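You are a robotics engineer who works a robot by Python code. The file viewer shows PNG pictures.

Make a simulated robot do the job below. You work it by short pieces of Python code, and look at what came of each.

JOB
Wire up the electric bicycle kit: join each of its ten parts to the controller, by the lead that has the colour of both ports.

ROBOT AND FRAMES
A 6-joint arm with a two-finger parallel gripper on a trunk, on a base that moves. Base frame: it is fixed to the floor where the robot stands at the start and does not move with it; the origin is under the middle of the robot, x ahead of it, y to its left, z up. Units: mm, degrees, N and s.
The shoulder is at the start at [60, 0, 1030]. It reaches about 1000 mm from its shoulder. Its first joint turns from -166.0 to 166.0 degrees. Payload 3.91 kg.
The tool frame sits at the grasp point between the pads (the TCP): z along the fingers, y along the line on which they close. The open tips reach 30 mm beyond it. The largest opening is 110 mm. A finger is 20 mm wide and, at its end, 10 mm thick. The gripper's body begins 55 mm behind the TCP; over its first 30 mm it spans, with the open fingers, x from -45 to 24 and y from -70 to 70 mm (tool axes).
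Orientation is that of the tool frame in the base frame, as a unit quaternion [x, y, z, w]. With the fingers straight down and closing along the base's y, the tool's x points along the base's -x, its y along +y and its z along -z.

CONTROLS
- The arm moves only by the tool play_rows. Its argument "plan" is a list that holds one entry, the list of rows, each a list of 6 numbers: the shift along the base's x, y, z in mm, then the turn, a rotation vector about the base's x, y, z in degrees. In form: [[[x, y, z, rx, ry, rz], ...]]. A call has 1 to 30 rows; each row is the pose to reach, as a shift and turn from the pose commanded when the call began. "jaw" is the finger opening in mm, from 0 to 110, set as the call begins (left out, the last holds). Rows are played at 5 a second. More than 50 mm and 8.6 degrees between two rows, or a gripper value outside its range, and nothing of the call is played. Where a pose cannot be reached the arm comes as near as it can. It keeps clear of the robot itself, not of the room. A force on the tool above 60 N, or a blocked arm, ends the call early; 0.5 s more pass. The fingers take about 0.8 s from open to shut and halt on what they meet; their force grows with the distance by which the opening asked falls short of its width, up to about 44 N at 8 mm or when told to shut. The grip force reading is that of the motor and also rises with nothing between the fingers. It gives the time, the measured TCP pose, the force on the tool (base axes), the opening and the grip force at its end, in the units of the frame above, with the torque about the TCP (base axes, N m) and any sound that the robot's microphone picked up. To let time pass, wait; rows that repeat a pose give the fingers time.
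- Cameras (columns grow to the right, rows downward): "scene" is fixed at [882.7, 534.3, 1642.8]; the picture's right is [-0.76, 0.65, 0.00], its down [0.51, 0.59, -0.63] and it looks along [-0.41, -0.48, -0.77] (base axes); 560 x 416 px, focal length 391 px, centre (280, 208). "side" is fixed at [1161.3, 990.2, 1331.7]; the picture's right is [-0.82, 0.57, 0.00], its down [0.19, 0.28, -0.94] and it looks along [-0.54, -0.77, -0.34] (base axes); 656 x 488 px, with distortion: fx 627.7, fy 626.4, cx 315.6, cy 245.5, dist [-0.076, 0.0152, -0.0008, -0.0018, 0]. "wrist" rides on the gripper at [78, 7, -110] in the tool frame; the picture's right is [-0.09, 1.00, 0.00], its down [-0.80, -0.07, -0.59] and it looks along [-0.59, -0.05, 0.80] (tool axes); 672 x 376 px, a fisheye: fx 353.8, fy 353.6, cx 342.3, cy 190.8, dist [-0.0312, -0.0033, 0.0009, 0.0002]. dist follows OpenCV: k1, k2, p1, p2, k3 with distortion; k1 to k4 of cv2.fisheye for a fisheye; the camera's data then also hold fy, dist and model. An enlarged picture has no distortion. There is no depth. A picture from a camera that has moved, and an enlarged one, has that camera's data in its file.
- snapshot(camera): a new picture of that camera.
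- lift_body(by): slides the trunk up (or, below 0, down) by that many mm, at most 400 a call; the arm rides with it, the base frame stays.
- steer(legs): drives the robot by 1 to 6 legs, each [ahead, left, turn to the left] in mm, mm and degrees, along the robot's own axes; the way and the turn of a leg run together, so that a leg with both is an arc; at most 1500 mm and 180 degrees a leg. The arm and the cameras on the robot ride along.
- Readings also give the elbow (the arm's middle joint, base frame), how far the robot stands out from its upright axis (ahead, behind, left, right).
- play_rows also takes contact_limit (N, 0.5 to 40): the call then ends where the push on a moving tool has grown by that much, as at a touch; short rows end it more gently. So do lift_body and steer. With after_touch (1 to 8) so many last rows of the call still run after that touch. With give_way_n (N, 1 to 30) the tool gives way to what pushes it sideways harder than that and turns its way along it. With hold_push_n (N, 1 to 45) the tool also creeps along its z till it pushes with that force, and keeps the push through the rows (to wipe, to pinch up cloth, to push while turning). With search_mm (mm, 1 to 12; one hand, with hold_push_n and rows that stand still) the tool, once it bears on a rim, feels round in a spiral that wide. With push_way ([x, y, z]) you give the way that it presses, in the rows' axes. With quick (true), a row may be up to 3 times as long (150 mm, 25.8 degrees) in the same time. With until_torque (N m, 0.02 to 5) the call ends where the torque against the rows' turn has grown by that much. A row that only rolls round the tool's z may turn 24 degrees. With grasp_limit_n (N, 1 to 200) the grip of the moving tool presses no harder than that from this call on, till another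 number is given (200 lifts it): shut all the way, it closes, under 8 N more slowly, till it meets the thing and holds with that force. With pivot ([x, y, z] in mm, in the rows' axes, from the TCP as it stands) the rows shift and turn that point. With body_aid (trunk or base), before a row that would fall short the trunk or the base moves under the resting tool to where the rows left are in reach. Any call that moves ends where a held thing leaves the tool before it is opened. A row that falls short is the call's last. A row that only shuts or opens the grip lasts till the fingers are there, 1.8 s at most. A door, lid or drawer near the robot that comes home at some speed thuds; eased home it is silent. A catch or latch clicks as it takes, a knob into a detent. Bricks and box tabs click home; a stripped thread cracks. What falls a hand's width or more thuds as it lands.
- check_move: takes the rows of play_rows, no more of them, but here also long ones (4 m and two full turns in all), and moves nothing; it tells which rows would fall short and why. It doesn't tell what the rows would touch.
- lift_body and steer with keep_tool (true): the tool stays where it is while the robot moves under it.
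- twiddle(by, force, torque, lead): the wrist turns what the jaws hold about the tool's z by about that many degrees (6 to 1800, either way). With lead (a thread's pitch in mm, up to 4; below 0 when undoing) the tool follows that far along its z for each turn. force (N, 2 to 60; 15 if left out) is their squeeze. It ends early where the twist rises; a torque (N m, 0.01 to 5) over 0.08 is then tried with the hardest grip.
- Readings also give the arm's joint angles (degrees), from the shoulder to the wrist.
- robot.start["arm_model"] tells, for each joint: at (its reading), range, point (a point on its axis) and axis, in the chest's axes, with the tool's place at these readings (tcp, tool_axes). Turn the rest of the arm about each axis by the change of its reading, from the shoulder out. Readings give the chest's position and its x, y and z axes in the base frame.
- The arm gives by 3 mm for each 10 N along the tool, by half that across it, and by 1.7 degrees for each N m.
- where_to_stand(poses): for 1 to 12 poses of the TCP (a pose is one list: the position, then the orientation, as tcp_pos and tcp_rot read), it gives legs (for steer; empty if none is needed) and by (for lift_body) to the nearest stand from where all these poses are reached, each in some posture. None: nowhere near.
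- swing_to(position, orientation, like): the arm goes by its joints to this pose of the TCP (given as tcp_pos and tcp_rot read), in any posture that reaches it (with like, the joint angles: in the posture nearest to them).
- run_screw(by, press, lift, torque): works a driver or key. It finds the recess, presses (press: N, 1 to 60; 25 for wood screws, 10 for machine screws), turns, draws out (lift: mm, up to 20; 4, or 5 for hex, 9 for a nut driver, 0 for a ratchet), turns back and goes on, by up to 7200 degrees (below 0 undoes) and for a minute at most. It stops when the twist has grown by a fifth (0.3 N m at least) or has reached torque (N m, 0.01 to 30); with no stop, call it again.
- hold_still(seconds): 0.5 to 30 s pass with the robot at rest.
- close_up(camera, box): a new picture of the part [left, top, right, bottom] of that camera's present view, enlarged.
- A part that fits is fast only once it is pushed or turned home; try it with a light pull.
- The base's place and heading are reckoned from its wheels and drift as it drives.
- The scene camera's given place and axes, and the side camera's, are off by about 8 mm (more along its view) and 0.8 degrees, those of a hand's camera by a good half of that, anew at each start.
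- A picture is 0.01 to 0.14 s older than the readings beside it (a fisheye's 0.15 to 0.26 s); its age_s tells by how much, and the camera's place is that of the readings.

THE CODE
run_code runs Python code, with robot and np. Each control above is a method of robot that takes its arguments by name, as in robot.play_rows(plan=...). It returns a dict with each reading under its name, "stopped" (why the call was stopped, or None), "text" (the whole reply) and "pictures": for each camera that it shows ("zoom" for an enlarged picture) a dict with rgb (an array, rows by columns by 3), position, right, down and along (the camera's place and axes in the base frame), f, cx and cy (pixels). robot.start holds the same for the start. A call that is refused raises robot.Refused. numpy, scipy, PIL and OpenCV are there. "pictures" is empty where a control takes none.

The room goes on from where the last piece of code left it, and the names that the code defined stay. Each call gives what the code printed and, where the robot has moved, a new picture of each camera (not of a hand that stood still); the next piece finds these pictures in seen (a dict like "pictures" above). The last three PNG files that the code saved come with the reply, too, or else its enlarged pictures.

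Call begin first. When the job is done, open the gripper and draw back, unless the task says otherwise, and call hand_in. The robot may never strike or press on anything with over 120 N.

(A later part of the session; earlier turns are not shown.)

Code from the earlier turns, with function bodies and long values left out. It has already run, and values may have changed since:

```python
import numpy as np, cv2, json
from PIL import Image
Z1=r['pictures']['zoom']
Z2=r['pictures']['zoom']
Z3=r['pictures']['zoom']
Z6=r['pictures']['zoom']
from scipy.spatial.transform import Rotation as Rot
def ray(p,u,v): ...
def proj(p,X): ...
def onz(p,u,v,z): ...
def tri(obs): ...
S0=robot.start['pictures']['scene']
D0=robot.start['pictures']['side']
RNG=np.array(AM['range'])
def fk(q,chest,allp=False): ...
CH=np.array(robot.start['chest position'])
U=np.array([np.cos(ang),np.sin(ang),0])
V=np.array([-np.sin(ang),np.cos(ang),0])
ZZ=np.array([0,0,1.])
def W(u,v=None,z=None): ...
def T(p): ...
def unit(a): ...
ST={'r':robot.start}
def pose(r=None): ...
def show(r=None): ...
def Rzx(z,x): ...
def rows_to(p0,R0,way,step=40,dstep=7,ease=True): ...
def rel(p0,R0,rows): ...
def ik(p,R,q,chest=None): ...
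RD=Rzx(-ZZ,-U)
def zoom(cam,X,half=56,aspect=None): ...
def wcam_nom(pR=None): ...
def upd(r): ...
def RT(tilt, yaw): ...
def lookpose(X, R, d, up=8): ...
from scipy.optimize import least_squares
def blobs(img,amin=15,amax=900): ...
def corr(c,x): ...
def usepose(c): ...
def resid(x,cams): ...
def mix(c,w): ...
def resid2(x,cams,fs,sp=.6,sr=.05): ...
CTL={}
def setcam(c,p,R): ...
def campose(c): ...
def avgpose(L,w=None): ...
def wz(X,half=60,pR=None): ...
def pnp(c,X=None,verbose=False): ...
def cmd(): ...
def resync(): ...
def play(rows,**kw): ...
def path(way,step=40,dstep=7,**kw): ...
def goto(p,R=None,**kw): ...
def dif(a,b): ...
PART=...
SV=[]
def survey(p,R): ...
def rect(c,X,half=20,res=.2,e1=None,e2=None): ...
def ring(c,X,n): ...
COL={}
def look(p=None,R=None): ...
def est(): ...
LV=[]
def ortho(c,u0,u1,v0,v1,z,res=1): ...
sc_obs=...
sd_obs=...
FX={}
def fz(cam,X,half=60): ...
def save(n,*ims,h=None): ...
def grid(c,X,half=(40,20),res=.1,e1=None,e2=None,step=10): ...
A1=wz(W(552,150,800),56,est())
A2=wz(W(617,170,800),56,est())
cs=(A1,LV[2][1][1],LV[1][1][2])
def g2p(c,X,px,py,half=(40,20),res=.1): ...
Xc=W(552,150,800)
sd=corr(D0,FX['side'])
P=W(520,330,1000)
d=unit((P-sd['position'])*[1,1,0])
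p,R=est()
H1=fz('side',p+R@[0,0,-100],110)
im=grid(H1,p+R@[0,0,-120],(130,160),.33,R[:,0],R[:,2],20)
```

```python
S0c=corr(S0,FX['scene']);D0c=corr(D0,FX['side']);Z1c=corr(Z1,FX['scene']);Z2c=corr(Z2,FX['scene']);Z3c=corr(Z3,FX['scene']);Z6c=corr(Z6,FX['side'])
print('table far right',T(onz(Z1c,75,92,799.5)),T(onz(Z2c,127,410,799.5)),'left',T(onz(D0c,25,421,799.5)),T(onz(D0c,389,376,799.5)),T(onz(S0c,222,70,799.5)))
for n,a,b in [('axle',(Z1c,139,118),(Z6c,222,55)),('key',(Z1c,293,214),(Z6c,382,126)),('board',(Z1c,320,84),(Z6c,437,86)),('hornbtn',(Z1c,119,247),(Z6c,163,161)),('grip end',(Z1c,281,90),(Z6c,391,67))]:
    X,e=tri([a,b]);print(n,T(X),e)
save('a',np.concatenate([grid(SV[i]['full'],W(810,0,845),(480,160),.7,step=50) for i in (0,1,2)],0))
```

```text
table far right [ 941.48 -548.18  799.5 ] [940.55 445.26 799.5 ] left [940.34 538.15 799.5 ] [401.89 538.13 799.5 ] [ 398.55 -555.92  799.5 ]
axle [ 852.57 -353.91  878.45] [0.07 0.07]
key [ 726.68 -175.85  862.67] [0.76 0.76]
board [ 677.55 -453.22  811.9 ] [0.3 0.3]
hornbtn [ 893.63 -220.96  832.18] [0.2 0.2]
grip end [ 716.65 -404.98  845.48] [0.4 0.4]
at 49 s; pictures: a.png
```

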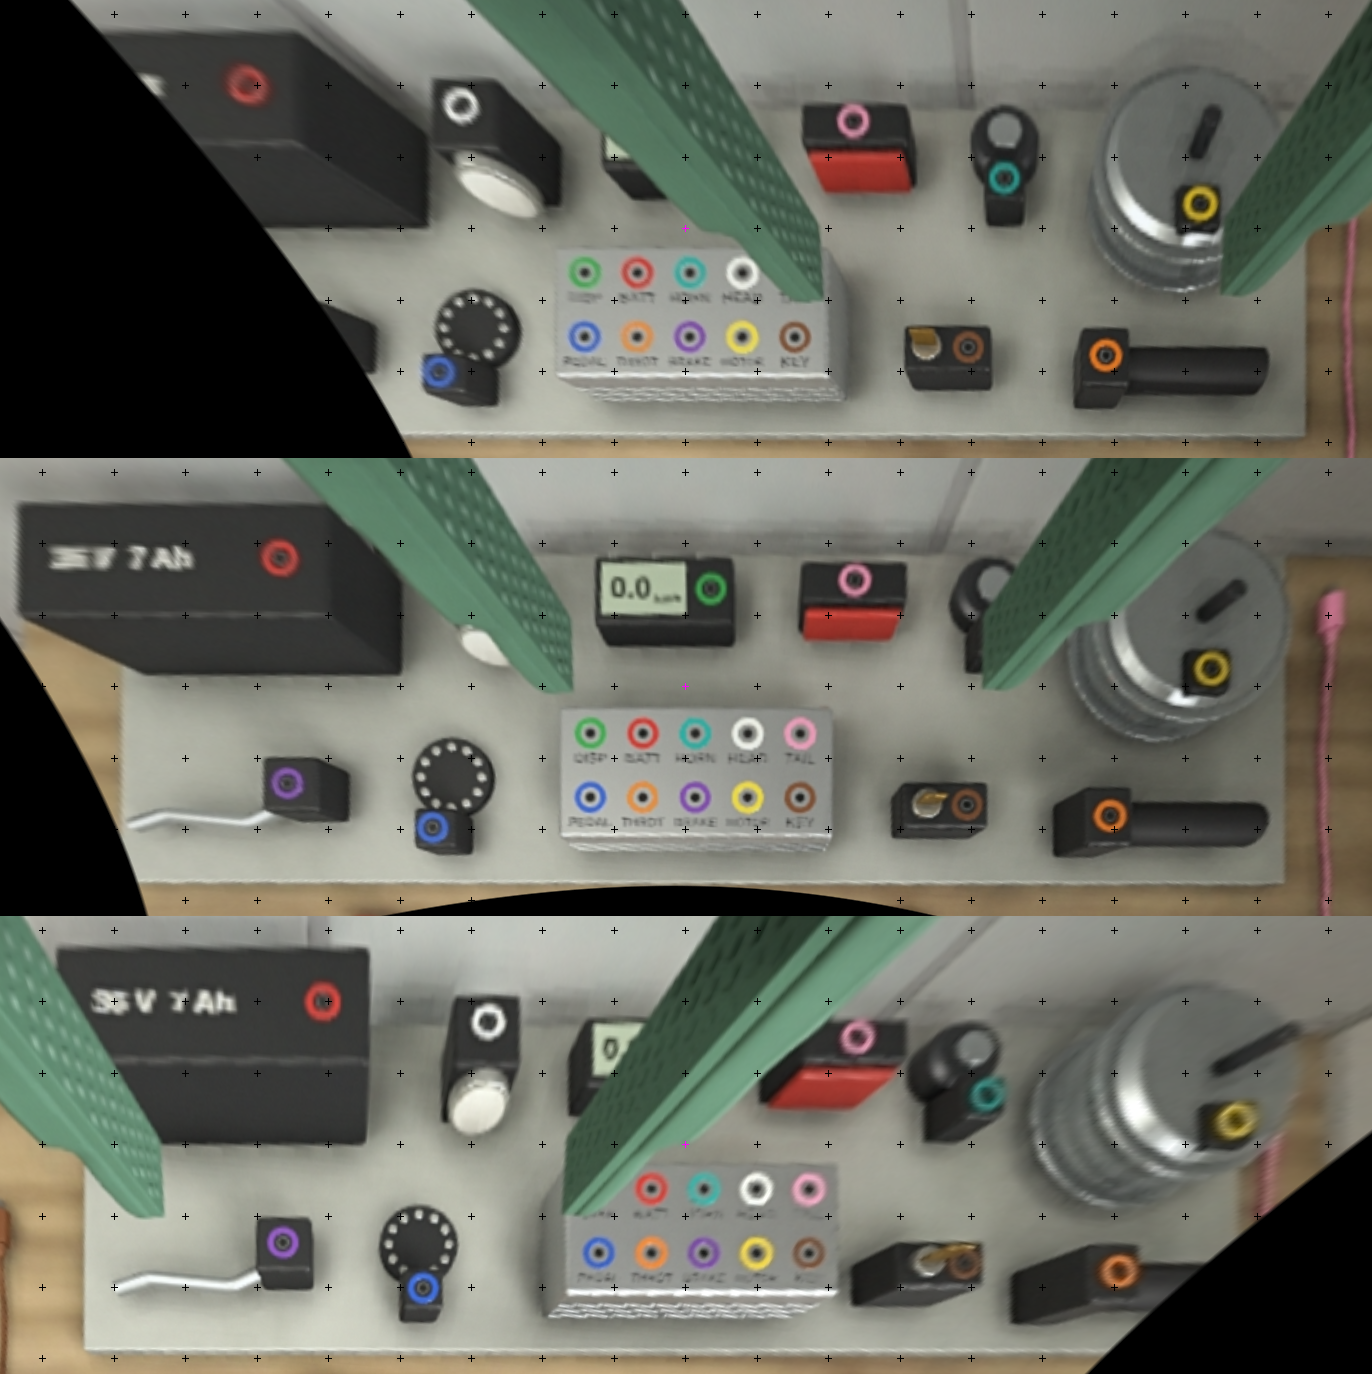

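```python
ZT=799.5;ZA=805.5
OB={'table':(400,941,-555,538,0,ZT),'board':(678,935,-455,442,0,812),'ctl':(700,793,-102,88,0,852),'keybox':(712,745,-212,-152,0,844),'key':(724,733,-180,-158,0,866),
'thr':(698,738,-312,-272,0,852),'thr2':(700,735,-405,-310,0,848),'motor':(785,920,-422,-284,0,858),'axle':(846,859,-360,-347,0,880),'horn':(838,920,-247,-197,0,838),'tail':(858,897,-155,-80,0,848),
'disp':(862,906,-35,62,0,840),'head':(845,902,120,166,0,858),'batt':(838,912,220,420,0,877),'ped':(699,730,168,198,0,838),'disc':(728,785,155,212,0,822),'brk':(725,763,264,302,0,842),'lev':(715,740,300,410,0,836),
'wall':(941,1500,-2000,2000,0,3000),'wallR':(-1000,1500,-1500,-560,0,3000),'sill':(-1000,330,-600,-490,700,1000)}
def boxpts(x0,x1,y0,y1,z0,z1,s=8):
    ax=[np.linspace(a,b,max(2,int((b-a)/s)+1)) for a,b in((x0,x1),(y0,y1),(z0,z1))]
    P=np.stack(np.meshgrid(*ax,indexing='ij'),-1).reshape(-1,3)
    m=(P[:,0]==x0)|(P[:,0]==x1)|(P[:,1]==y0)|(P[:,1]==y1)|(P[:,2]==z0)|(P[:,2]==z1);return P[m]
BODY=np.r_[boxpts(-24,24,-70,70,-105,-55),boxpts(-45,-24,-22,22,-102,-59),boxpts(73,102,-6,20,-138,-107),boxpts(30,75,0,14,-128,-118)]
def fing(g): return np.r_[boxpts(-10,10,g/2,g/2+10,4,30,4),boxpts(-10,10,-g/2-10,-g/2,4,30,4),boxpts(-10,10,g/2,g/2+19,-55,4,5),boxpts(-10,10,-g/2-19,-g/2,-55,4,5)]
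def dist(P,rad=0,skip=()):
    P=T(P);ks=[k for k in OB if k not in skip];B=np.array([OB[k] for k in ks])
    d=np.maximum(B[None,:,0::2]-P[:,None],P[:,None]-B[None,:,1::2])
    dd=np.linalg.norm(np.maximum(d,0),axis=2)+np.minimum(d.max(2),0)-np.reshape(rad,(-1,1))
    i,j=np.unravel_index(dd.argmin(),dd.shape);return round(float(dd[i,j]),1),ks[j]
def armsph(q,chest):
    p,R,P,A=fk(q,chest,True);el=P[3];w=P[5];f=P[4]+A[4]*((w-P[4])@A[4]);S=[]
    for s in np.linspace(0,1,10): S.append((*(P[1]+(el-P[1])*s),60))
    for s in np.linspace(0,1,12): S.append((*(P[4]+(f-P[4])*s),42))
    for s in np.linspace(-.25,1.15,6): S.append((*(f+(w-f)*s),46))
    for zz in(-125,-150,-175,-205):S.append((*(p+R[:,2]*zz),44))
    return np.array(S)
def clear(p,R,q,gap=24,chest=None,skip=()):
    chest=np.array(ST['r']['chest position']) if chest is None else chest
    S=armsph(q,chest)
    return dist(p+fing(gap)@R.T,0,skip),dist(p+BODY@R.T),dist(S[:,:3],S[:,3])
def check(way,q=None,p0R0=None,gap=24,chest=None,pr=True):
    q=np.array(ST['r']['joint angles']) if q is None else q
    rows=rows_to(*(p0R0 or cmd()),way,20,4);Q=[q];C=[];em=0
    for p,R in rows:
        q,e=ik(p,R,q,chest);Q.append(q);em=max(em,e);C.append(clear(p,R,q,gap,chest))
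    Q=np.array(Q);mar=np.minimum(Q-RNG[:,0],RNG[:,1]-Q)[:,[0,1,3,4,5,6]].min()
    c=[min(x[i] for x in C) for i in range(3)];st=np.abs(np.diff(Q,axis=0)).max()
    if pr: print('chk err %.1f margin %.0f step %.0f min|q6| %.0f'%(em,mar,st,np.abs(Q[:,5]).min()),c,'qend',Q[-1].round())
    return dict(q=Q[-1],ok=em<1 and mar>3 and st<20 and c[1][0]>3 and c[2][0]>3,c=c,Q=Q,mar=mar,st=st,err=em)
def hv(yaw): return U*np.cos(np.radians(yaw))+V*np.sin(np.radians(yaw))
def Rpick(yaw,th):
    a=hv(yaw);t=np.radians(th);return Rzx(a*np.cos(t)-ZZ*np.sin(t),a*np.sin(t)+ZZ*np.cos(t))
def Gof(th,c=1.0):
    t=np.radians(th);n=np.array([np.cos(t),0,-np.sin(t)]);a=np.array([np.sin(t),0,np.cos(t)])
    s=(6-c)*(np.tan(t)-1/np.tan(t))/2 if th<60 else 10*np.sin(t)
    return np.array([-10,0,30.])+n*(6-c)+a*s,a
qn=np.array([15,45,0,70,0,60,5.])
for dz in(0,-100,-200):
    ch=CH+[0,0,dz];print('trunk',dz)
    for nm,X in [('c red',CTL['red']),('c blue',CTL['blue']),('p red',PART['red']),('p yel',PART['yellow']),('p blue',PART['blue']),('p green',PART['green'])]:
        for yaw in(-60,0,60):
            R=RT(35,yaw);G,a=Gof(35);p=X+18*ZZ-R@G
            q=qn
            q,e=ik(p+[0,0,100],RT(0,yaw),q,ch)
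            for t in (10,20,30,35): q,e=ik(p,RT(t,yaw),q,ch)
            print(nm,yaw,q.round(),round(e),clear(p,R,q,24,ch))
```

```text
trunk 0
c red -60 [  6.  64.   0.  60. -43.  55. 100.] 0 ((4.5, 'ctl'), (66.1, 'ctl'), (94.8, 'ctl'))
c red 0 [ 14.  56.   0.  75. -16.  15.  21.] 0 ((4.5, 'ctl'), (66.1, 'ctl'), (94.3, 'ctl'))
c red 60 [ 27.  62.   0.  50.  38.  58. -83.] 0 ((4.5, 'ctl'), (65.7, 'ctl'), (93.2, 'ctl'))
c blue -60 [  2.  60.   0.  69. -45.  53. 108.] 0 ((4.5, 'ctl'), (75.4, 'ctl'), (105.2, 'ctl'))
c blue 0 [ 12.  52.   0.  88. -46.   8.  53.] 0 ((4.5, 'ctl'), (77.7, 'ctl'), (106.3, 'ctl'))
c blue 60 [ 24.  57.   0.  61.  40.  52. -85.] 0 ((4.5, 'ctl'), (66.1, 'ctl'), (94.1, 'ctl'))
p red -60 [ -8.  89.   0.   1. -34.  89.  89.] 33 ((4.3, 'batt'), (22.1, 'wall'), (96.6, 'batt'))
p red 0 [ -3. 116.   0. -63. -13.  95.  19.] 0 ((4.3, 'batt'), (74.7, 'batt'), (29.0, 'table'))
p red 60 [  8. 110.   0. -57.  25. 100. -37.] 0 ((4.3, 'batt'), (22.1, 'wall'), (67.8, 'table'))
p yel -60 [ 37.  73.   0.  36. -32.  49.  61.] 0 ((8.3, 'motor'), (64.5, 'key'), (98.6, 'motor'))
p yel 0 [ 47. 117.   0. -68.  15.  99. -20.] 0 ((8.3, 'motor'), (76.0, 'thr'), (19.1, 'table'))
p yel 60 [ 53.  96.   0. -24.  35. 106. -82.] 45 ((8.3, 'motor'), (46.1, 'wallR'), (57.7, 'wallR'))
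p blue -60 [ -9.  64.   0.  62. -41.  61. 113.] 0 ((4.6, 'ped'), (62.0, 'brk'), (100.8, 'brk'))
p blue 0 [  2.  54.   0.  89. -73.  11.  89.] 0 ((4.5, 'ped'), (79.7, 'ctl'), (113.3, 'ped'))
p blue 60 [ 12.  57.   0.  65.  41.  43. -78.] 0 ((4.5, 'ped'), (52.0, 'ctl'), (84.2, 'ctl'))
p green -60 [ 11.  81.   0.  24. -36.  67.  82.] 0 ((4.1, 'disp'), (12.5, 'wall'), (59.0, 'wall'))
p green 0 [ 19. 123.   0. -75.  -1.  97.   2.] 0 ((4.1, 'disp'), (51.6, 'ctl'), (-21.5, 'table'))
p green 60 [ 29.  81.   0.  11.  33.  75. -73.] 0 ((4.1, 'disp'), (12.5, 'wall'), (59.0, 'wall'))
trunk -100
c red -60 [  6.  57.   0.  56. -39.  63.  92.] 0 ((4.5, 'ctl'), (66.1, 'ctl'), (94.8, 'ctl'))
c red 0 [14. 47.  0. 71. -9. 27. 14.] 0 ((4.5, 'ctl'), (66.1, 'ctl'), (94.3, 'ctl'))
c red 60 [ 26.  55.   0.  47.  35.  66. -76.] 0 ((4.5, 'ctl'), (65.7, 'ctl'), (93.2, 'ctl'))
c blue -60 [  2.  53.   0.  65. -40.  62.  99.] 0 ((4.5, 'ctl'), (75.4, 'ctl'), (105.2, 'ctl'))
c blue 0 [ 10.  42.   0.  81. -17.  23.  25.] 0 ((4.5, 'ctl'), (77.7, 'ctl'), (106.3, 'ctl'))
c blue 60 [ 23.  49.   0.  59.  36.  60. -77.] 0 ((4.5, 'ctl'), (66.1, 'ctl'), (94.1, 'ctl'))
p red -60 [ -8.  89.   0. -16. -34. 102.  80.] 47 ((4.3, 'batt'), (22.1, 'wall'), (93.3, 'batt'))
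p red 0 [ -3. 106.   0. -58. -14. 100.  18.] 0 ((4.3, 'batt'), (74.7, 'batt'), (2.3, 'table'))
p red 60 [  8. 100.   0. -51.  26. 104. -35.] 0 ((4.3, 'batt'), (22.1, 'wall'), (44.5, 'table'))
p yel -60 [ 37. 105.   0. -51. -24.  99.  35.] 0 ((8.3, 'motor'), (64.5, 'key'), (9.6, 'table'))
p yel 0 [ 47. 107.   0. -64.  15. 104. -18.] 0 ((8.3, 'motor'), (76.0, 'thr'), (-10.7, 'table'))
p yel 60 [ 53.  83.   0. -11.  34. 105. -82.] 53 ((8.3, 'motor'), (46.1, 'wallR'), (63.9, 'wallR'))
p blue -60 [ -9.  57.   0.  59. -38.  69. 106.] 0 ((4.6, 'ped'), (62.0, 'brk'), (100.8, 'brk'))
p blue 0 [ -2.  44.   0.  83. -35.  23.  51.] 0 ((4.5, 'ped'), (79.7, 'ctl'), (113.3, 'ped'))
p blue 60 [ 12.  48.   0.  64.  35.  50. -69.] 0 ((4.5, 'ped'), (52.0, 'ctl'), (84.2, 'ctl'))
p green -60 [ 11. 101.   0. -37. -33. 100.  59.] 0 ((4.1, 'disp'), (12.5, 'wall'), (38.9, 'table'))
p green 0 [ 19. 113.   0. -72.  -1. 104.   1.] 0 ((4.1, 'disp'), (51.6, 'ctl'), (-55.3, 'table'))
p green 60 [ 29. 100.   0. -46.  34. 108. -52.] 0 ((4.1, 'disp'), (12.5, 'wall'), (41.2, 'table'))
trunk -200
c red -60 [  6.  52.   0.  48. -36.  73.  84.] 0 ((4.5, 'ctl'), (66.1, 'ctl'), (94.8, 'ctl'))
c red 0 [14. 40.  0. 64. -6. 40. 11.] 0 ((4.5, 'ctl'), (66.1, 'ctl'), (94.3, 'ctl'))
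c red 60 [ 26.  50.   0.  40.  32.  76. -69.] 0 ((4.5, 'ctl'), (65.7, 'ctl'), (93.2, 'ctl'))
c blue -60 [  1.  47.   0.  58. -36.  72.  91.] 0 ((4.5, 'ctl'), (75.4, 'ctl'), (105.2, 'ctl'))
c blue 0 [ 10.  35.   0.  74. -11.  37.  18.] 0 ((4.5, 'ctl'), (77.7, 'ctl'), (106.3, 'ctl'))
c blue 60 [ 23.  43.   0.  52.  33.  69. -70.] 0 ((4.5, 'ctl'), (66.1, 'ctl'), (94.1, 'ctl'))
p red -60 [ -8.  83.   0. -17. -34. 108.  77.] 71 ((4.3, 'batt'), (22.1, 'wall'), (59.7, 'table'))
p red 0 [ -3.  93.   0. -47. -14. 101.  17.] 0 ((4.3, 'batt'), (74.7, 'batt'), (-6.4, 'table'))
p red 60 [  8.  84.   0. -32.  25. 101. -36.] 0 ((4.3, 'batt'), (22.1, 'wall'), (45.5, 'table'))
p yel -60 [ 37.  92.   0. -39. -24. 100.  34.] 0 ((8.3, 'motor'), (64.5, 'key'), (1.4, 'table'))
p yel 0 [ 47.  95.   0. -54.  15. 106. -18.] 0 ((8.3, 'motor'), (76.0, 'thr'), (-21.7, 'table'))
p yel 60 [ 53.  78.   0. -14.  34. 112. -79.] 78 ((8.3, 'motor'), (46.1, 'wallR'), (73.2, 'wallR'))
p blue -60 [ -9.  51.   0.  52. -36.  79.  98.] 0 ((4.6, 'ped'), (62.0, 'brk'), (100.8, 'brk'))
p blue 0 [ -2.  37.   0.  76. -23.  37.  38.] 0 ((4.5, 'ped'), (79.7, 'ctl'), (113.3, 'ped'))
p blue 60 [ 12.  42.   0.  58.  31.  60. -61.] 0 ((4.5, 'ped'), (52.0, 'ctl'), (84.2, 'ctl'))
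p green -60 [ 11.  77.   0.  -1. -33.  90.  66.] 0 ((4.1, 'disp'), (12.5, 'wall'), (59.0, 'wall'))
p green 0 [ 19. 102.   0. -65.  -1. 107.   1.] 0 ((4.1, 'disp'), (51.6, 'ctl'), (-73.0, 'table'))
p green 60 [ 29.  82.   0. -22.  33. 103. -55.] 0 ((4.1, 'disp'), (12.5, 'wall'), (54.8, 'table'))
at 49 s; pictures: none, as the robot has not moved
```

```python
def ik(p,R,q,chest=None):
    chest=np.array(ST['r']['chest position']) if chest is None else chest
    q=np.array(q,float);idx=[0,1,3,4,5,6]
    for it in range(60):
        pp,RR,P,A=fk(q,chest,True)
        e=np.r_[p-pp,300*Rot.from_matrix(R@RR.T).as_rotvec()]
        if np.linalg.norm(e)<.1: break
        J=np.stack([np.r_[np.cross(A[i],pp-P[i]),300*A[i]] for i in idx],1)
        dq=np.linalg.solve(J.T@J+25*np.eye(6),J.T@e)
        dq*=min(1,.2/np.abs(dq).max());q[idx]+=np.degrees(dq);q[3]=max(q[3],2)
    return q,np.linalg.norm(e)
ch=CH+[0,0,-80]
for nm,X in [('c blue',CTL['blue']),('p red',PART['red']),('p yel',PART['yellow']),('p white',PART['white']),('p teal',PART['teal']),('p pink',PART['pink']),('p green',PART['green']),('p or',PART['orange'])]:
    for yaw in(-60,-30,0,30,60):
        R=RT(35,yaw);G,a=Gof(35);p=X+18*ZZ-R@G
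        q,e=ik(p+[0,0,40],R,np.array([15,55,0,55,yaw*.6,45,-yaw*1.3]),ch)
        print(nm,yaw,q.round(),round(e),clear(p,R,q,24,ch)[1:])
for nm,u,v,yaw in[('red-',648,-165,-90),('red+',648,240,90),('yel-',428,-140,-90),('yel+',428,315,90),('pur-',520,-485,-90),('pur+',520,-35,90),('brown',480,515,180),('pink',590,-500,180)]:
    R=Rpick(yaw,35);p=W(u,v,ZA)-R@Gof(35)[0]
    q=np.array([15,45,0,70,0,60,5.])
    for Rr in [Rpick(180,90),Rpick((yaw%360+180)/2,90),Rpick(yaw,90),Rpick(yaw,60),R]: q,e=ik(p,Rr,q,ch)
    print(nm,q.round(),round(e),clear(p,R,q,24,ch))
```

```text
c blue -60 [  2.  51.   0.  64. -39.  64.  97.] 0 ((75.4, 'ctl'), (142.7, 'ctl'))
c blue -30 [  5.  44.   0.  78. -41.  40.  74.] 0 ((74.1, 'ctl'), (141.3, 'ctl'))
c blue 0 [ 10.  41.   0.  80. -15.  25.  23.] 0 ((77.7, 'ctl'), (143.5, 'ctl'))
c blue 30 [ 18.  42.   0.  71.  24.  38. -42.] 0 ((66.1, 'ctl'), (139.8, 'ctl'))
c blue 60 [ 23.  48.   0.  58.  35.  62. -76.] 0 ((66.1, 'ctl'), (133.9, 'ctl'))
p red -60 [ -6. 119.   0.   2. -68. 141.  24.] 675 ((22.1, 'wall'), (-260.0, 'table'))
p red -30 [ -6.  74.   0.  13. -30.  75.  61.] 0 ((59.6, 'wall'), (102.4, 'wall'))
p red 0 [ -3.  63.   0.  33. -17.  53.  30.] 0 ((74.7, 'batt'), (114.7, 'wall'))
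p red 30 [  3.  62.   0.  30.   8.  54. -15.] 0 ((59.6, 'wall'), (102.4, 'wall'))
p red 60 [  8.  70.   0.  11.  26.  75. -49.] 0 ((22.1, 'wall'), (68.7, 'wall'))
p yel -60 [ 37.  67.   0.  29. -28.  60.  53.] 0 ((64.5, 'key'), (129.8, 'wall'))
p yel -30 [41. 62.  0. 37. -8. 47. 13.] 0 ((71.1, 'motor'), (143.0, 'thr'))
p yel 0 [ 47.  64.   0.  28.  17.  57. -32.] 0 ((76.0, 'thr'), (147.0, 'thr2'))
p yel 30 [ 52.  76.   0.   2.  30.  85. -58.] 15 ((71.0, 'motor'), (85.0, 'wallR'))
p yel 60 [ 54.  91.   0.   2.  43. 123. -66.] 331 ((46.1, 'wallR'), (-27.7, 'thr2'))
p white -60 [ -0.  89.   0.   2. -35. 100.  72.] 160 ((13.4, 'wall'), (11.1, 'batt'))
p white -30 [  2.  67.   0.  30. -30.  62.  59.] 0 ((47.0, 'batt'), (93.7, 'wall'))
p white 0 [  6.  61.   0.  40. -12.  46.  21.] 0 ((54.4, 'batt'), (106.1, 'wall'))
p white 30 [ 12.  62.   0.  33.  15.  53. -26.] 0 ((50.9, 'wall'), (93.7, 'wall'))
p white 60 [ 17.  71.   0.  12.  29.  77. -57.] 0 ((13.4, 'wall'), (60.0, 'wall'))
p teal -60 [ 27.  69.   0.  29. -32.  63.  65.] 0 ((43.1, 'wall'), (89.7, 'wall'))
p teal -30 [ 31.  62.   0.  42. -17.  44.  29.] 0 ((41.8, 'key'), (110.6, 'key'))
p teal 0 [ 36.  62.   0.  37.  12.  48. -20.] 0 ((46.2, 'motor'), (113.6, 'key'))
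p teal 30 [ 42.  69.   0.  20.  28.  70. -55.] 0 ((42.0, 'axle'), (114.3, 'motor'))
p teal 60 [ 44.  85.   0.   2.  36. 105. -71.] 179 ((41.5, 'axle'), (0.9, 'motor'))
p pink -60 [ 18.  74.   0.  18. -32.  73.  68.] 0 ((12.8, 'wall'), (59.3, 'wall'))
p pink -30 [ 22.  63.   0.  38. -22.  49.  39.] 0 ((50.2, 'wall'), (93.0, 'wall'))
p pink 0 [27. 61.  0. 37.  5. 47. -8.] 0 ((57.8, 'key'), (105.4, 'wall'))
p pink 30 [ 33.  67.   0.  23.  25.  65. -47.] 0 ((45.9, 'key'), (93.1, 'wall'))
p pink 60 [ 36.  83.   0.   2.  34.  98. -66.] 133 ((12.8, 'wall'), (58.0, 'horn'))
p green -60 [ 11.  75.   0.  17. -34.  77.  75.] 0 ((12.5, 'wall'), (59.0, 'wall'))
p green -30 [ 14.  63.   0.  40. -27.  51.  50.] 0 ((49.9, 'wall'), (92.7, 'wall'))
p green 0 [19. 60.  0. 43. -2. 42.  3.] 0 ((51.6, 'ctl'), (105.1, 'wall'))
p green 30 [ 25.  63.   0.  31.  22.  57. -41.] 0 ((49.9, 'wall'), (92.8, 'wall'))
p green 60 [ 29.  76.   0.   4.  32.  86. -66.] 0 ((12.5, 'wall'), (59.0, 'wall'))
p or -60 [ 34.  51.   0.  64. -36.  45.  68.] 0 ((55.1, 'key'), (130.2, 'key'))
p or -30 [ 39.  47.   0.  68. -13.  31.  21.] 0 ((63.5, 'key'), (144.7, 'thr'))
p or 0 [ 46.  48.   0.  59.  21.  42. -37.] 0 ((83.7, 'thr'), (147.2, 'thr'))
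p or 30 [ 52.  55.   0.  45.  33.  65. -71.] 0 ((70.6, 'thr2'), (144.7, 'thr'))
p or 60 [ 53.  66.   0.  23.  35.  92. -91.] 0 ((70.1, 'thr2'), (95.6, 'wallR'))
red- [ 19.  60.   0.  79. -64.  66. -46.] 0 ((1.0, 'table'), (-12.8, 'ctl'), (25.2, 'ctl'))
red+ [15. 58.  0. 63. 61. 68. 67.] 0 ((1.0, 'table'), (3.8, 'ped'), (32.5, 'ctl'))
yel- [ 15.  45.   0. 120. -74.  58. -17.] 0 ((1.0, 'table'), (23.4, 'table'), (54.1, 'table'))
yel+ [ 3. 43.  0. 99. 79. 52. 47.] 0 ((1.0, 'table'), (23.4, 'table'), (54.1, 'table'))
pur- [ 56.  58.   0.  85. -93.  42. -47.] 0 ((1.0, 'table'), (23.4, 'table'), (49.1, 'table'))
pur+ [44. 52.  0. 78. 50. 83. 45.] 0 ((1.0, 'table'), (23.4, 'table'), (54.1, 'table'))
brown [-21.  85.   0.   6.  44. 127.  58.] 0 ((1.0, 'table'), (23.4, 'table'), (54.1, 'table'))
pink [  60.  152.    0.    2. -128.  139. -161.] 874 ((1.0, 'table'), (-10.0, 'wallR'), (-48.8, 'table'))
at 49 s; pictures: none, as the robot has not moved
```

```python
goto(W(520,200,1080),RD)
r=upd(robot.lift_body(by=-80));print(r['text']);resync()
def hover(u,v,yaw,th=35,h=55):
    R=Rpick(yaw,th);return W(u,v,ZA+h)-R@Gof(th)[0],R
p,R=hover(458,5,-90)
way=[(W(470,30,980),Rpick(-90,90)),(p,R)]
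c=check(way)
if c['ok']:
    path(way,jaw=26);upd(robot.hold_still(seconds=0.5));look();show()
    A1=wz(W(458,0,ZA),70,est());save('a',A1,grid(A1,W(458,0,ZA),(40,33.6)))
```

```text
t: 52.1
tcp_pos: [557.5, 0.5, 1001.1]
tcp_rot: [0.181, 0.984, -0.002, 0.0]
force: [0.3, 0.1, 0.6]
torque: [-0.04, -0.03, -0.02]
finger_gap: 20.3
grip_force: 0.0
joint angles: [-7.6, 28.3, 0.0, 77.7, -0.2, 73.9, 28.5]
elbow: [220.0, 21.0, 1354.5]
trunk travel left (down, up): [-365.0, 175.0]
robot x, y, heading: [0.8, -0.2, -0.1]
stands out: [606.0, 280.0, 280.0, 280.0]
chest position: [0.4, 0.1, 948.8]
chest axes: [[1.0, 0.0, -0.001], [0.0, 1.0, -0.0001], [0.001, 0.0001, 1.0]]
chk err 0.1 margin 41 step 5 min|q6| 64 [(56.0, 'table'), (78.4, 'table'), (109.1, 'table')] qend [ -7.  41.   0. 107. -49.  74. -29.]
t 57.3 uvz [459.06  22.42 877.  ] z [ 0.   -0.82 -0.58] x [-0.   -0.58  0.82] F [-0.02  0.32  0.6 ] gap 26.4 0.1 q [-7.1, 41.4, 0.0, 107.3, -48.9, 72.8, -28.2] stop None
at 57 s; pictures: scene, wrist, side, a.png
```

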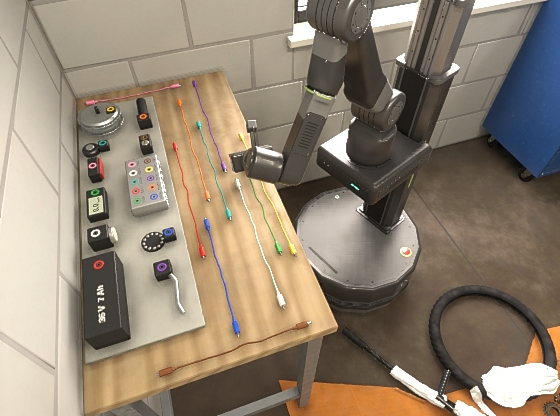

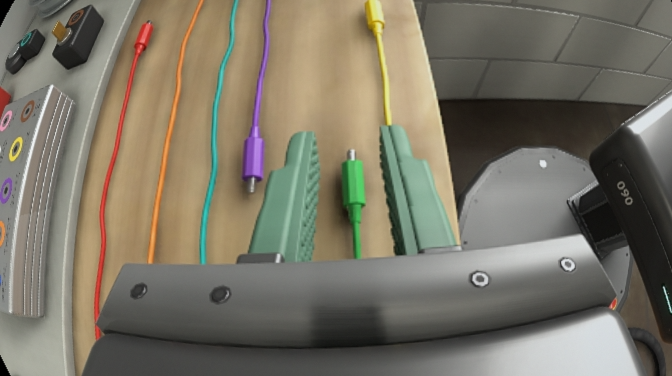

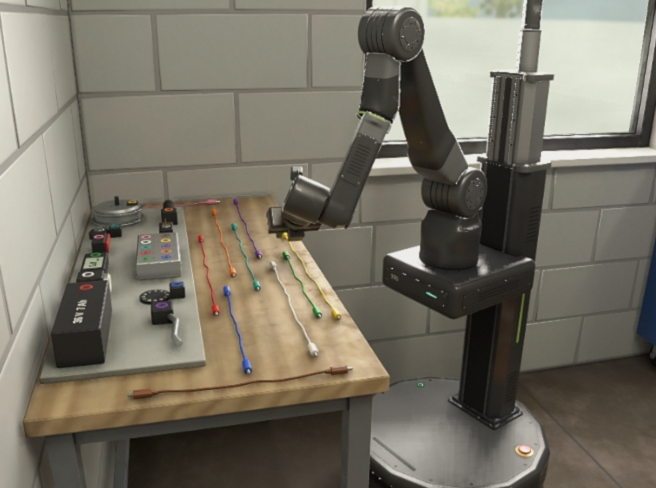

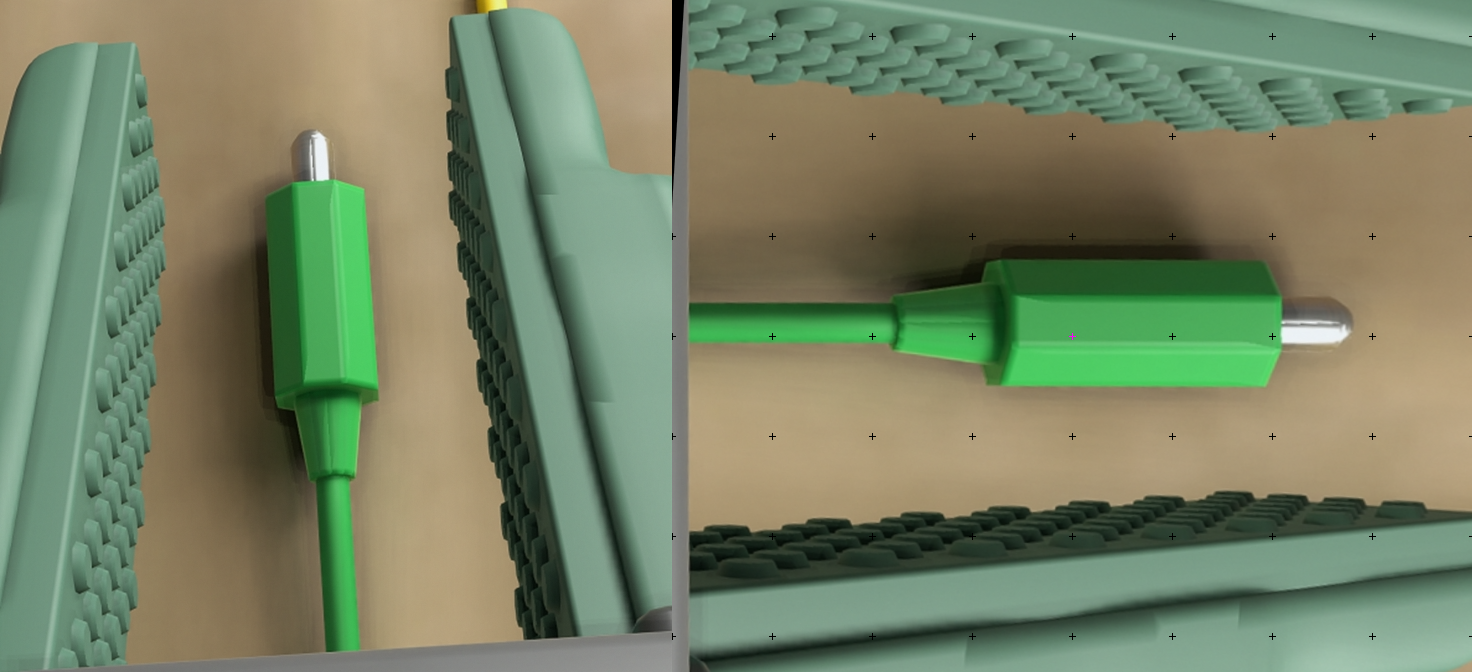

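```python
from scipy.spatial import ConvexHull
PL=dict(w=12.3,L=26.,pin=9.5,sr=10.)
def plugparts():
    k=np.radians(22.5+45*np.arange(8));r=PL['w']/2/np.cos(np.radians(22.5));o=np.stack([np.cos(k),np.sin(k)],1)
    k=np.radians(22.5*np.arange(16));c=np.stack([np.cos(k),np.sin(k)],1)
    ringp=lambda s,xy:np.c_[np.full(len(xy),s),xy]
    body=np.r_[ringp(-.3,o*r),ringp(-PL['L']+.3,o*r)]
    pin=np.concatenate([ringp(0,c*2.5)]+[ringp(PL['pin']-2.5+2.5*np.sin(t),c*2.5*np.cos(t)) for t in np.radians([0,25,50,75,89])])
    sr=np.r_[ringp(-PL['L'],c*4.),ringp(-PL['L']-PL['sr'],c*2.7)]
    return body,pin,sr
def hulls(c,O,M):
    H=[]
    for P in plugparts():
        uv=proj(c,O+P@M.T);H.append(uv[ConvexHull(uv).vertices])
    return H
def overlay(c,O,M,im=None,col=(255,0,255)):
    im=c['rgb'].copy() if im is None else im
    for h in hulls(c,O,M): cv2.polylines(im,[np.round(h*16).astype(np.int32)],True,col,1,cv2.LINE_AA,4)
    return im
def Mflat(yaw): a=hv(yaw);return np.stack([a,np.cross(ZZ,a),ZZ],1)
def chroma(im): f=im.astype(np.float32)+4;return f/f.sum(-1,keepdims=True)
def soft(c,n,bg=(170,142,103)):
    ch=chroma(c['rgb']);a=chroma(np.array(COL[n]));b=chroma(np.array(bg,float));d=a-b
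    t=(ch-b)@d/(d@d);off=np.linalg.norm(ch-b-t[...,None]*d,axis=-1)/np.linalg.norm(d)
    return (np.clip(t,0,1)*np.clip(1.6-off*1.6,0,1)).astype(np.float32)
def coarse(c,n,u,v,yaw,rng=25,dy=30,z=None):
    z=ZA if z is None else z
    cc=dict(c);cc['rgb']=soft(c,n);best=None
    t=np.zeros((40,104),np.float32);t[:]=-.35;t[8:32,24:76]=1;t[14:26,4:24]=.6;t[14:26,76:96]=-.8 if n!='white' else 0;t[16:24,0:4]=.3
    for y in np.arange(yaw-dy,yaw+dy+.1,3):
        M=Mflat(y);im,gx,gy=rect(cc,W(u,v,z),(rng+26,rng+10),.5,M[:,0],M[:,1])
        sc=cv2.matchTemplate(im,t,cv2.TM_CCORR);i,j=np.unravel_index(sc.argmax(),sc.shape)
        if best is None or sc.max()>best[0]: best=(sc.max(),W(u,v,z)+M[:,0]*(gx[0,j+76]-.25)+M[:,1]*(gy[i+20,0]-.25),M)
    return best[1],best[2]
def fitplug(cams,n,O,M,sig=(3,3,.01,.01,.01,5),wins=(2,1.2,.8,.6),usepin=False,occ=None):
    # sig: priors for shift along plug axes (a, side, up) and turn about them (deg)
    O0,M0=O,M;x=np.zeros(6);sig=np.array(sig,float)
    mk=lambda x:(O0+M0@x[:3],M0@Rot.from_rotvec(np.radians(x[3:])).as_matrix())
    for win in wins:
        O,M=mk(x);E=[]
        for ci,c in enumerate(cams):
            img=cv2.GaussianBlur(c['rgb'],(0,0),.8);f=np.concatenate([chroma(img)*4,np.log(img.astype(np.float32).mean(-1,keepdims=True)+10)*.25],-1).astype(np.float32)
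            H=hulls(c,O,M);sc=c['f']/np.linalg.norm(O-c['position'])
            for pi,P in enumerate(plugparts()):
                if pi==1 and not usepin: continue
                uv=proj(c,O+P@M.T);vs=ConvexHull(uv).vertices
                for i,j in zip(vs,np.roll(vs,-1)):
                    L=np.linalg.norm(uv[j]-uv[i]);m=int(L/sc/.7+.5)
                    if m<1: continue
                    tn=(uv[j]-uv[i])/L;nn=np.array([tn[1],-tn[0]])
                    for s in (np.arange(m)+.5)/m:
                        q=uv[i]+(uv[j]-uv[i])*s
                        if any(cv2.pointPolygonTest(H[k].astype(np.float32),(float(q[0]),float(q[1])),True)>-.3*sc for k in range(3) if k!=pi): continue
                        if pi==2 and P[i,0]==P[j,0]: continue
                        if occ is not None and any(cv2.pointPolygonTest(h.astype(np.float32),(float(q[0]),float(q[1])),True)>-1.*sc for h in occ[ci]): continue
                        ts=np.arange(-win*sc-1,win*sc+1,.5);xy=(q+ts[:,None]*nn).astype(np.float32)
                        if xy.min()<1 or xy[:,0].max()>img.shape[1]-2 or xy[:,1].max()>img.shape[0]-2: continue
                        pr=cv2.remap(f,xy[None,:,0].copy(),xy[None,:,1].copy(),cv2.INTER_LINEAR)[0]
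                        g=np.linalg.norm(pr[4:]-pr[:-4],axis=1);k=g.argmax()
                        if g[k]>.05: E.append((ci,*(P[i]+(P[j]-P[i])*s),*(q+ts[k+2]*nn),*nn,sc))
        E=np.array(E)
        def res(x):
            O,M=mk(x);r=[]
            for ci,c in enumerate(cams):
                e=E[E[:,0]==ci]
                if len(e)>1: r.append(((proj(c,O+e[:,1:4]@M.T)-e[:,4:6])*e[:,6:8]).sum(1)/np.maximum(e[:,8]*.15,.7))
            return np.r_[np.concatenate(r),np.tanh(x/sig*1e-3)*1e3]
        s=least_squares(res,x,loss='soft_l1',x_scale=sig);x=s.x
    r=s.fun[:-6];print('fit',x,'n',len(r),'mean %.2f med|r| %.2f'%(r.mean(),np.median(np.abs(r))))
    return mk(x)
def yawof(M): a=T(M[:,0]);return np.degrees(np.arctan2(a[1],a[0]))
O,M=coarse(A1,'green',458,-5,-90);print(T(O),yawof(M))
O,M=fitplug([A1],'green',O,M);print(T(O),yawof(M))
save('a',overlay(A1,O,M))
```

```text
[459.  -20.  805.5] -90.0
fit [-1.72  0.2   0.    0.    0.   -0.23] n 116 mean -0.98 med|r| 1.06
[459.2  -18.28 805.5 ] -90.22907403861434
at 57 s; pictures: a.png
```

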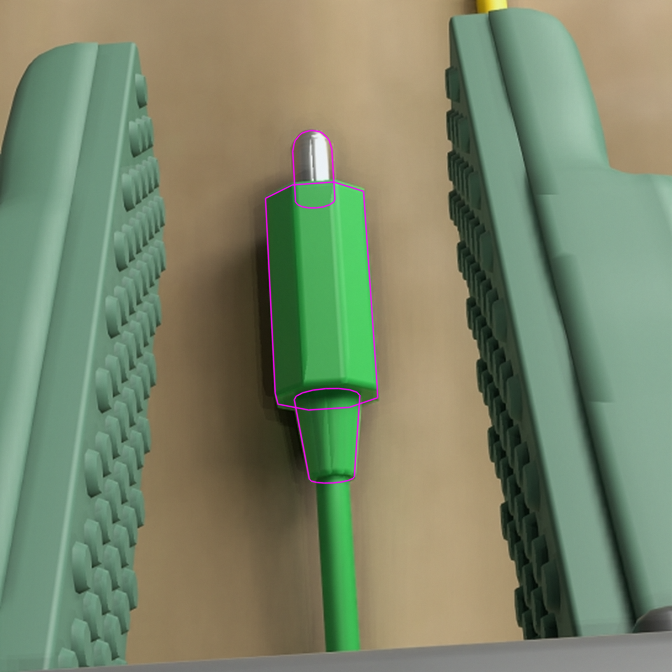

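```python
PL.update(w=12.5,L=26.2)
def to_cmd(p,R):
    pe,Re=est();pc,Rc=cmd();D=R@Re.T
    return pc+(p-pe),D@Rc
def gest(p,R,**kw): return goto(*to_cmd(p,R),**kw)
GB=18.0
def grasp_pose(O,M,th,h=0,gb=None):
    R=Rpick(yawof(M),th);G=O-M[:,0]*(gb or GB)
    return G+ZZ*h-R@Gof(th)[0],R
gest(*grasp_pose(O,M,35,8),step=20);upd(robot.hold_still(seconds=0.5));look();show()
A2=wz(O-M[:,0]*12,70,est());O2,M2=fitplug([A2],'green',O,M,sig=(3,3,2,.01,.01,5));print(T(O2),yawof(M2))
save('a',overlay(A2,O2,M2))
O2,M2=fitplug([A2],'green',O,M)
gest(*grasp_pose(O2,M2,35,4),step=20)
p0,R0=cmd()
r=play([(p0-ZZ*k,R0) for k in np.arange(1,9)],contact_limit=2.5);print(r['text'])
look();p,R=est();print('corner',T(p+R@[-10,0,30]))
```

```text
t 58.9 uvz [458.64  16.04 833.  ] z [-0.   -0.82 -0.57] x [ 0.01 -0.57  0.82] F [-0.45  0.04 -0.5 ] gap 26.4 0.1 q [-6.1, 47.2, 0.0, 108.1, -51.1, 68.8, -23.8] stop None
fit [-0.01  0.03 -0.46 -0.   -0.   -0.18] n 121 mean 0.03 med|r| 0.25
[459.23 -18.26 805.04] -90.41140324947482
fit [-0.21  0.02 -0.   -0.   -0.   -0.18] n 121 mean 0.16 med|r| 0.30
STOPPED stopped in row 7: the force on the tool changed by as much as was asked; the commanded pose now lies on the row's line, as far along as the tool got
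t: 61.4
tcp_pos: [434.4, -150.0, 825.4]
tcp_rot: [-0.498, 0.735, -0.259, -0.38]
force: [0.0, 0.9, 0.0]
torque: [0.02, 0.01, -0.02]
finger_gap: 26.4
grip_force: 0.1
joint angles: [-6.1, 48.2, 0.0, 108.0, -51.2, 68.0, -22.4]
elbow: [346.7, 30.6, 1275.3]
joints allow a turn about the tool's z of: [190.0, -150.0]
trunk travel left (down, up): [-365.0, 175.0]
robot x, y, heading: [0.8, -0.2, -0.1]
stands out: [555.0, 280.0, 280.0, 280.0]
chest position: [0.5, 0.0, 948.7]
chest axes: [[1.0, 0.0, -0.0012], [0.0, 1.0, 0.0], [0.0012, 0.0, 1.0]]
stopped in row 7: the force on the tool changed by as much as was asked; the commanded pose now lies on the row's line, as far along as the tool got
corner [459.5   -1.27 800.11]
at 61 s; pictures: scene, wrist, side, a.png
```

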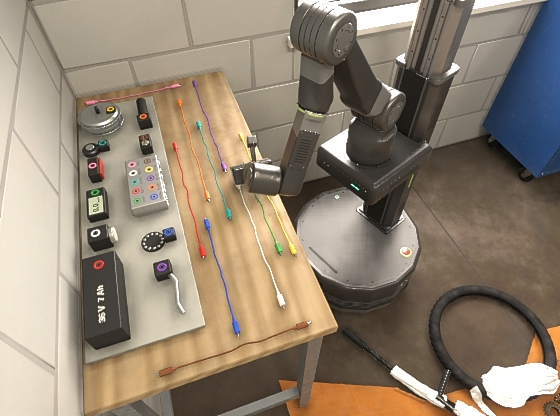

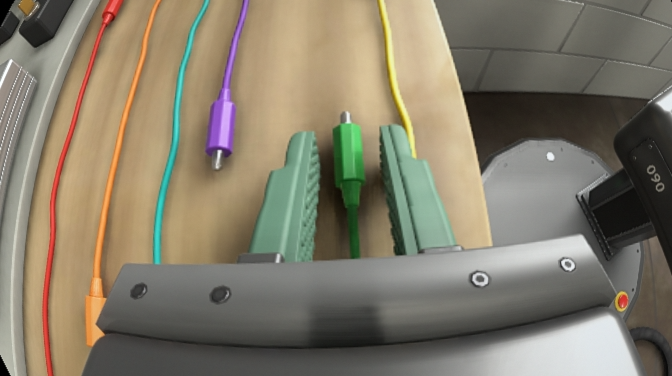

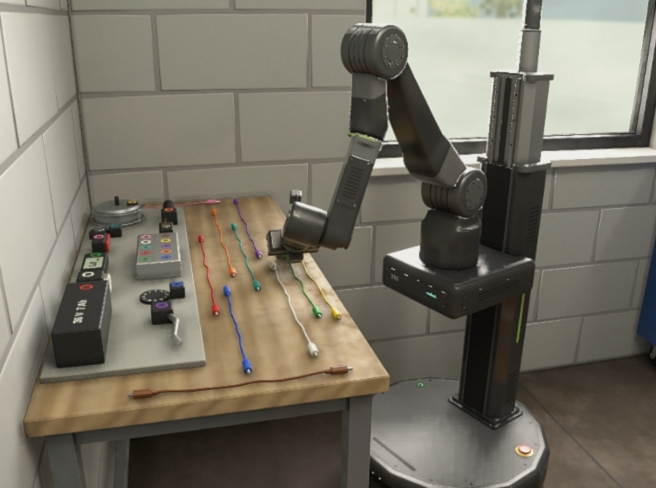

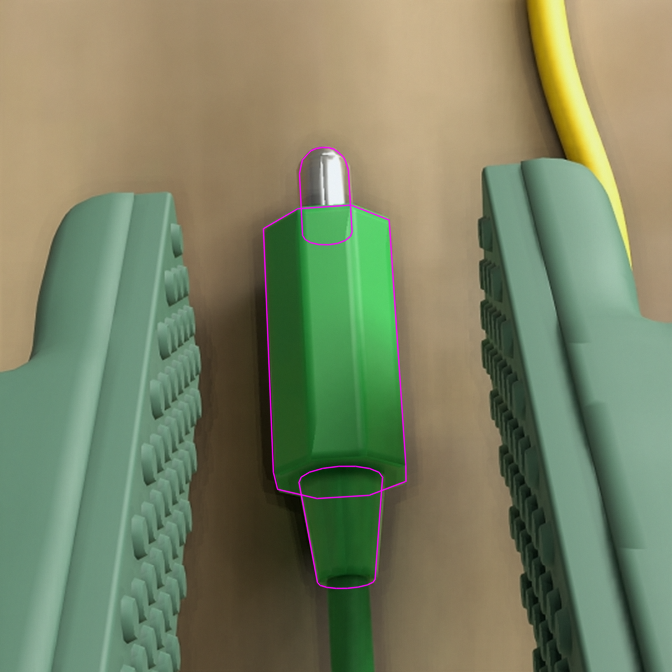

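```python
def hold(n=2,**kw):
    return play([cmd()]*n,**kw)
def fingocc(c,gap,pR=None):
    p,R=pR or est();H=[]
    for sg in(1,-1):
        for P in (np.array([[x,sg*y,z] for x in(-10,10) for y in(gap/2-.5,gap/2+10) for z in(4,30)]),np.array([[x,sg*y,z] for x in(-10,10) for y in(gap/2-.5,gap/2+18) for z in(-50,4)])):
            uv=proj(c,p+P@R.T);H.append(uv[ConvexHull(uv).vertices])
    return H
p0,R0=cmd();play([(p0+ZZ*.5,R0)]);look()
A2=wz(O-M[:,0]*12,70,est());O2,M2=fitplug([A2],'green',O,M);p,R=est()
IH=dict(O=R.T@(O2-p),M=R.T@M2);print('in hand before',IH['O'],IH['M'][:,0])
r=hold(5,jaw=0);show()
p0,R0=cmd();goto(p0+ZZ*40,step=12);upd(robot.hold_still(seconds=0.5));look();show()
p,R=est();Oh,Mh=p+R@IH['O'],R@IH['M']
A3=wz(Oh-Mh[:,0]*12,70,est());B3=fz('side',Oh,70)
save('a',overlay(A3,Oh,Mh),overlay(B3,Oh,Mh))
```

```text
fit [-1.44  0.09 -0.   -0.   -0.   -0.17] n 120 mean 0.28 med|r| 0.43
in hand before [ 3.86  0.38 40.3 ] [ 0.58 -0.    0.82]
t 63.9 uvz [459.44  18.39 825.5 ] z [-0.01 -0.82 -0.58] x [-0.01 -0.58  0.82] F [-0.73 -0.61  0.  ] gap 10.8 44.1 q [-6.2, 48.2, 0.0, 107.9, -51.1, 68.1, -22.5] stop None
t 65.7 uvz [459.41  17.09 866.  ] z [-0.01 -0.82 -0.58] x [-0.01 -0.58  0.82] F [ 0.01  0.54 -0.1 ] gap 10.8 44.0 q [-6.3, 43.0, 0.0, 107.5, -49.4, 71.8, -27.0] stop None
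at 66 s; pictures: scene, wrist, side, a.png
```

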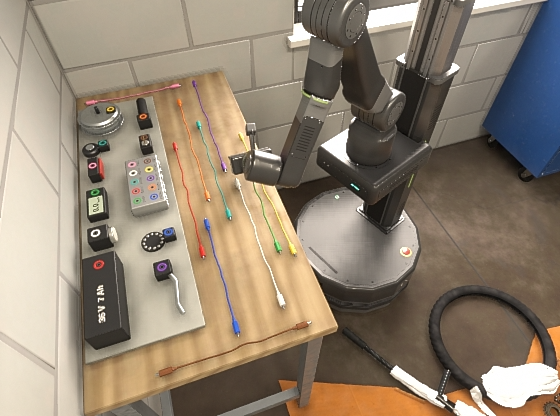

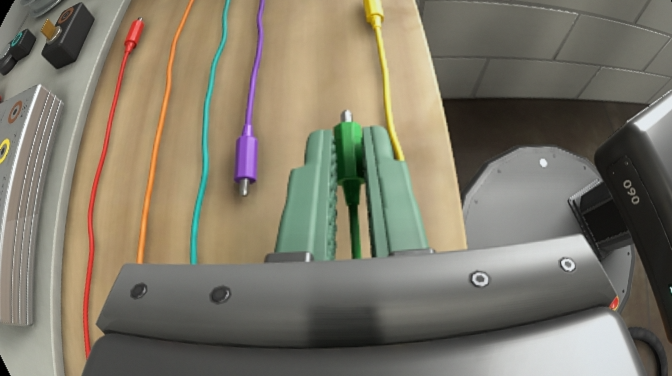

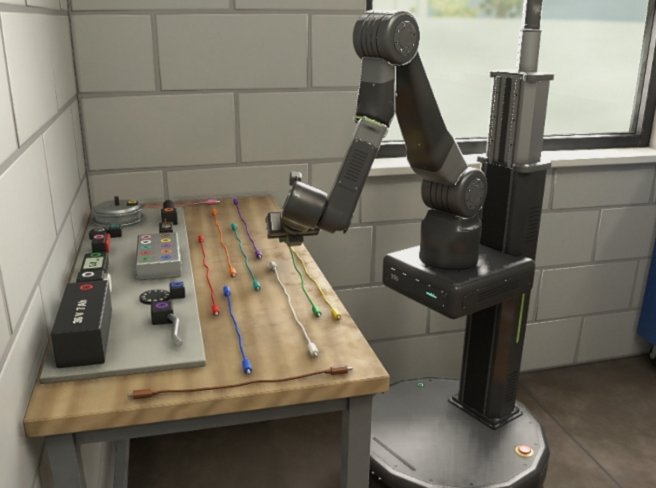

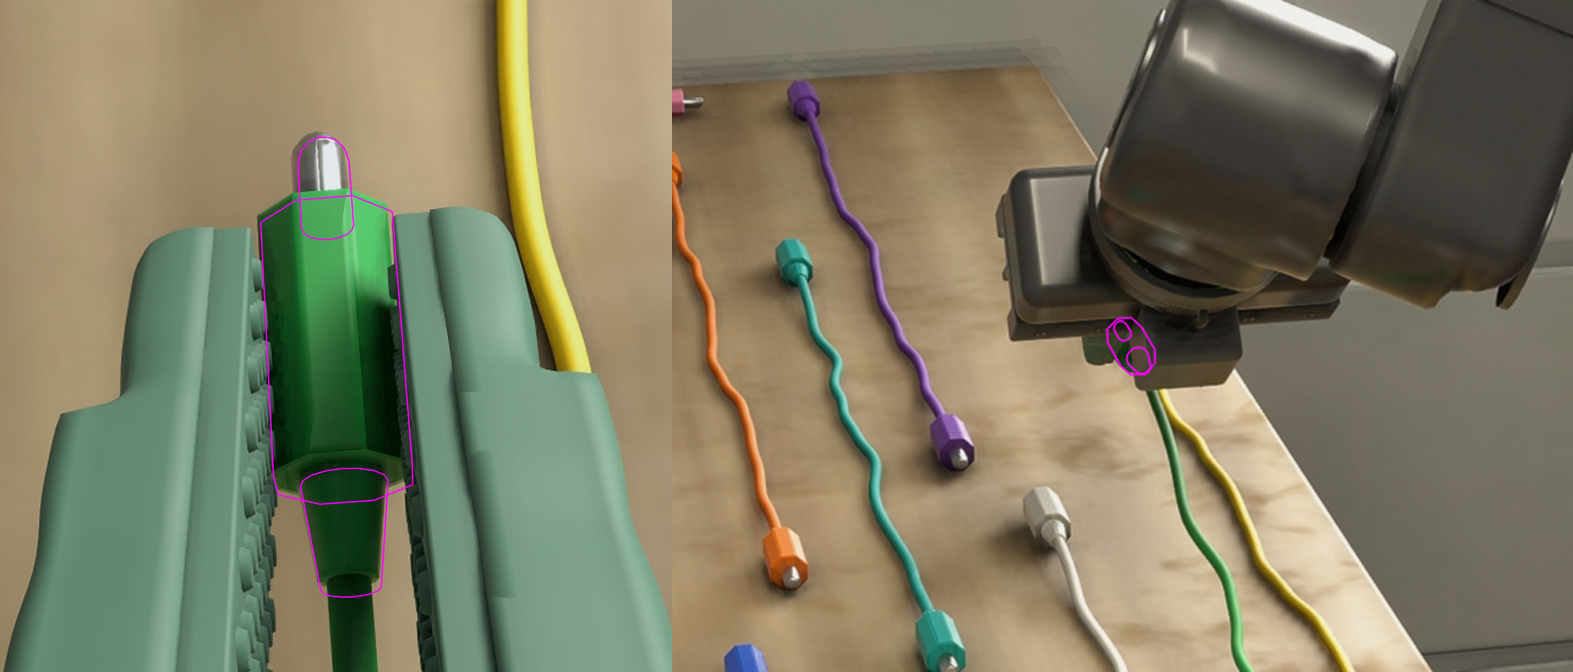

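```python
def vpose(X,yaw):
    # TCP pose that holds the plug upright, its front face at X, hand pointing along yaw
    a=IH['M'][:,0];y=unit(np.array([0,1,0])-a*a[1]);B=np.stack([a,y,np.cross(a,y)],1)
    yw=np.cross(ZZ,hv(yaw));Wm=np.stack([-ZZ,yw,np.cross(-ZZ,yw)],1)
    R=Wm@B.T;return np.array(X,float)-R@IH['O'],R
IH['O'][1]=0.1
way=[vpose(W(480,70,880),90),vpose(W(530,110,890),10)]
c=check(way,gap=12)
if c['ok']:
    path(way,step=25,dstep=6);upd(robot.hold_still(seconds=1));look();show()
    p,R=est();Oh,Mh=p+R@IH['O'],R@IH['M']
    A3=wz(Oh-Mh[:,0]*12,70,est());B3=fz('side',Oh+ZZ*15,55);C3=fz('scene',Oh,100)
    save('a',overlay(A3,Oh,Mh),overlay(B3,Oh,Mh));save('b',fz('side',Oh,150),C3)
```

```text
chk err 0.0 margin 35 step 23 min|q6| 9 [(42.0, 'table'), (71.0, 'table'), (103.6, 'table')] qend [  2.  21.   0. 117. -39.   9.  46.]
at 66 s; pictures: none, as the robot has not moved
```

```python
way=[vpose(W(490,70,880),90),vpose(W(570,120,890),35)]
c=check(way,gap=12)
if c['ok']:
    path(way,step=25,dstep=6);upd(robot.hold_still(seconds=1));look();show()
    p,R=est();Oh,Mh=p+R@IH['O'],R@IH['M']
    A3=wz(Oh-Mh[:,0]*12,70,est());B3=fz('side',Oh+ZZ*15,55);C3=fz('scene',Oh,100)
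    save('a',overlay(A3,Oh,Mh),overlay(B3,Oh,Mh));save('b',fz('side',Oh,150),C3)
```

```text
chk err 0.0 margin 43 step 8 min|q6| 28 [(42.0, 'table'), (71.0, 'table'), (103.6, 'table')] qend [ 10.  26.   0.  97.  31.  28. -48.]
t 72.0 uvz [552.53 107.48 925.9 ] z [ 0.47  0.33 -0.82] x [-0.67 -0.47 -0.58] F [-0.07  0.19 -0.1 ] gap 10.8 43.9 q [10.3, 25.5, 0.0, 97.7, 30.7, 27.2, -47.7] stop None
at 72 s; pictures: scene, wrist, side, a.png, b.png
```

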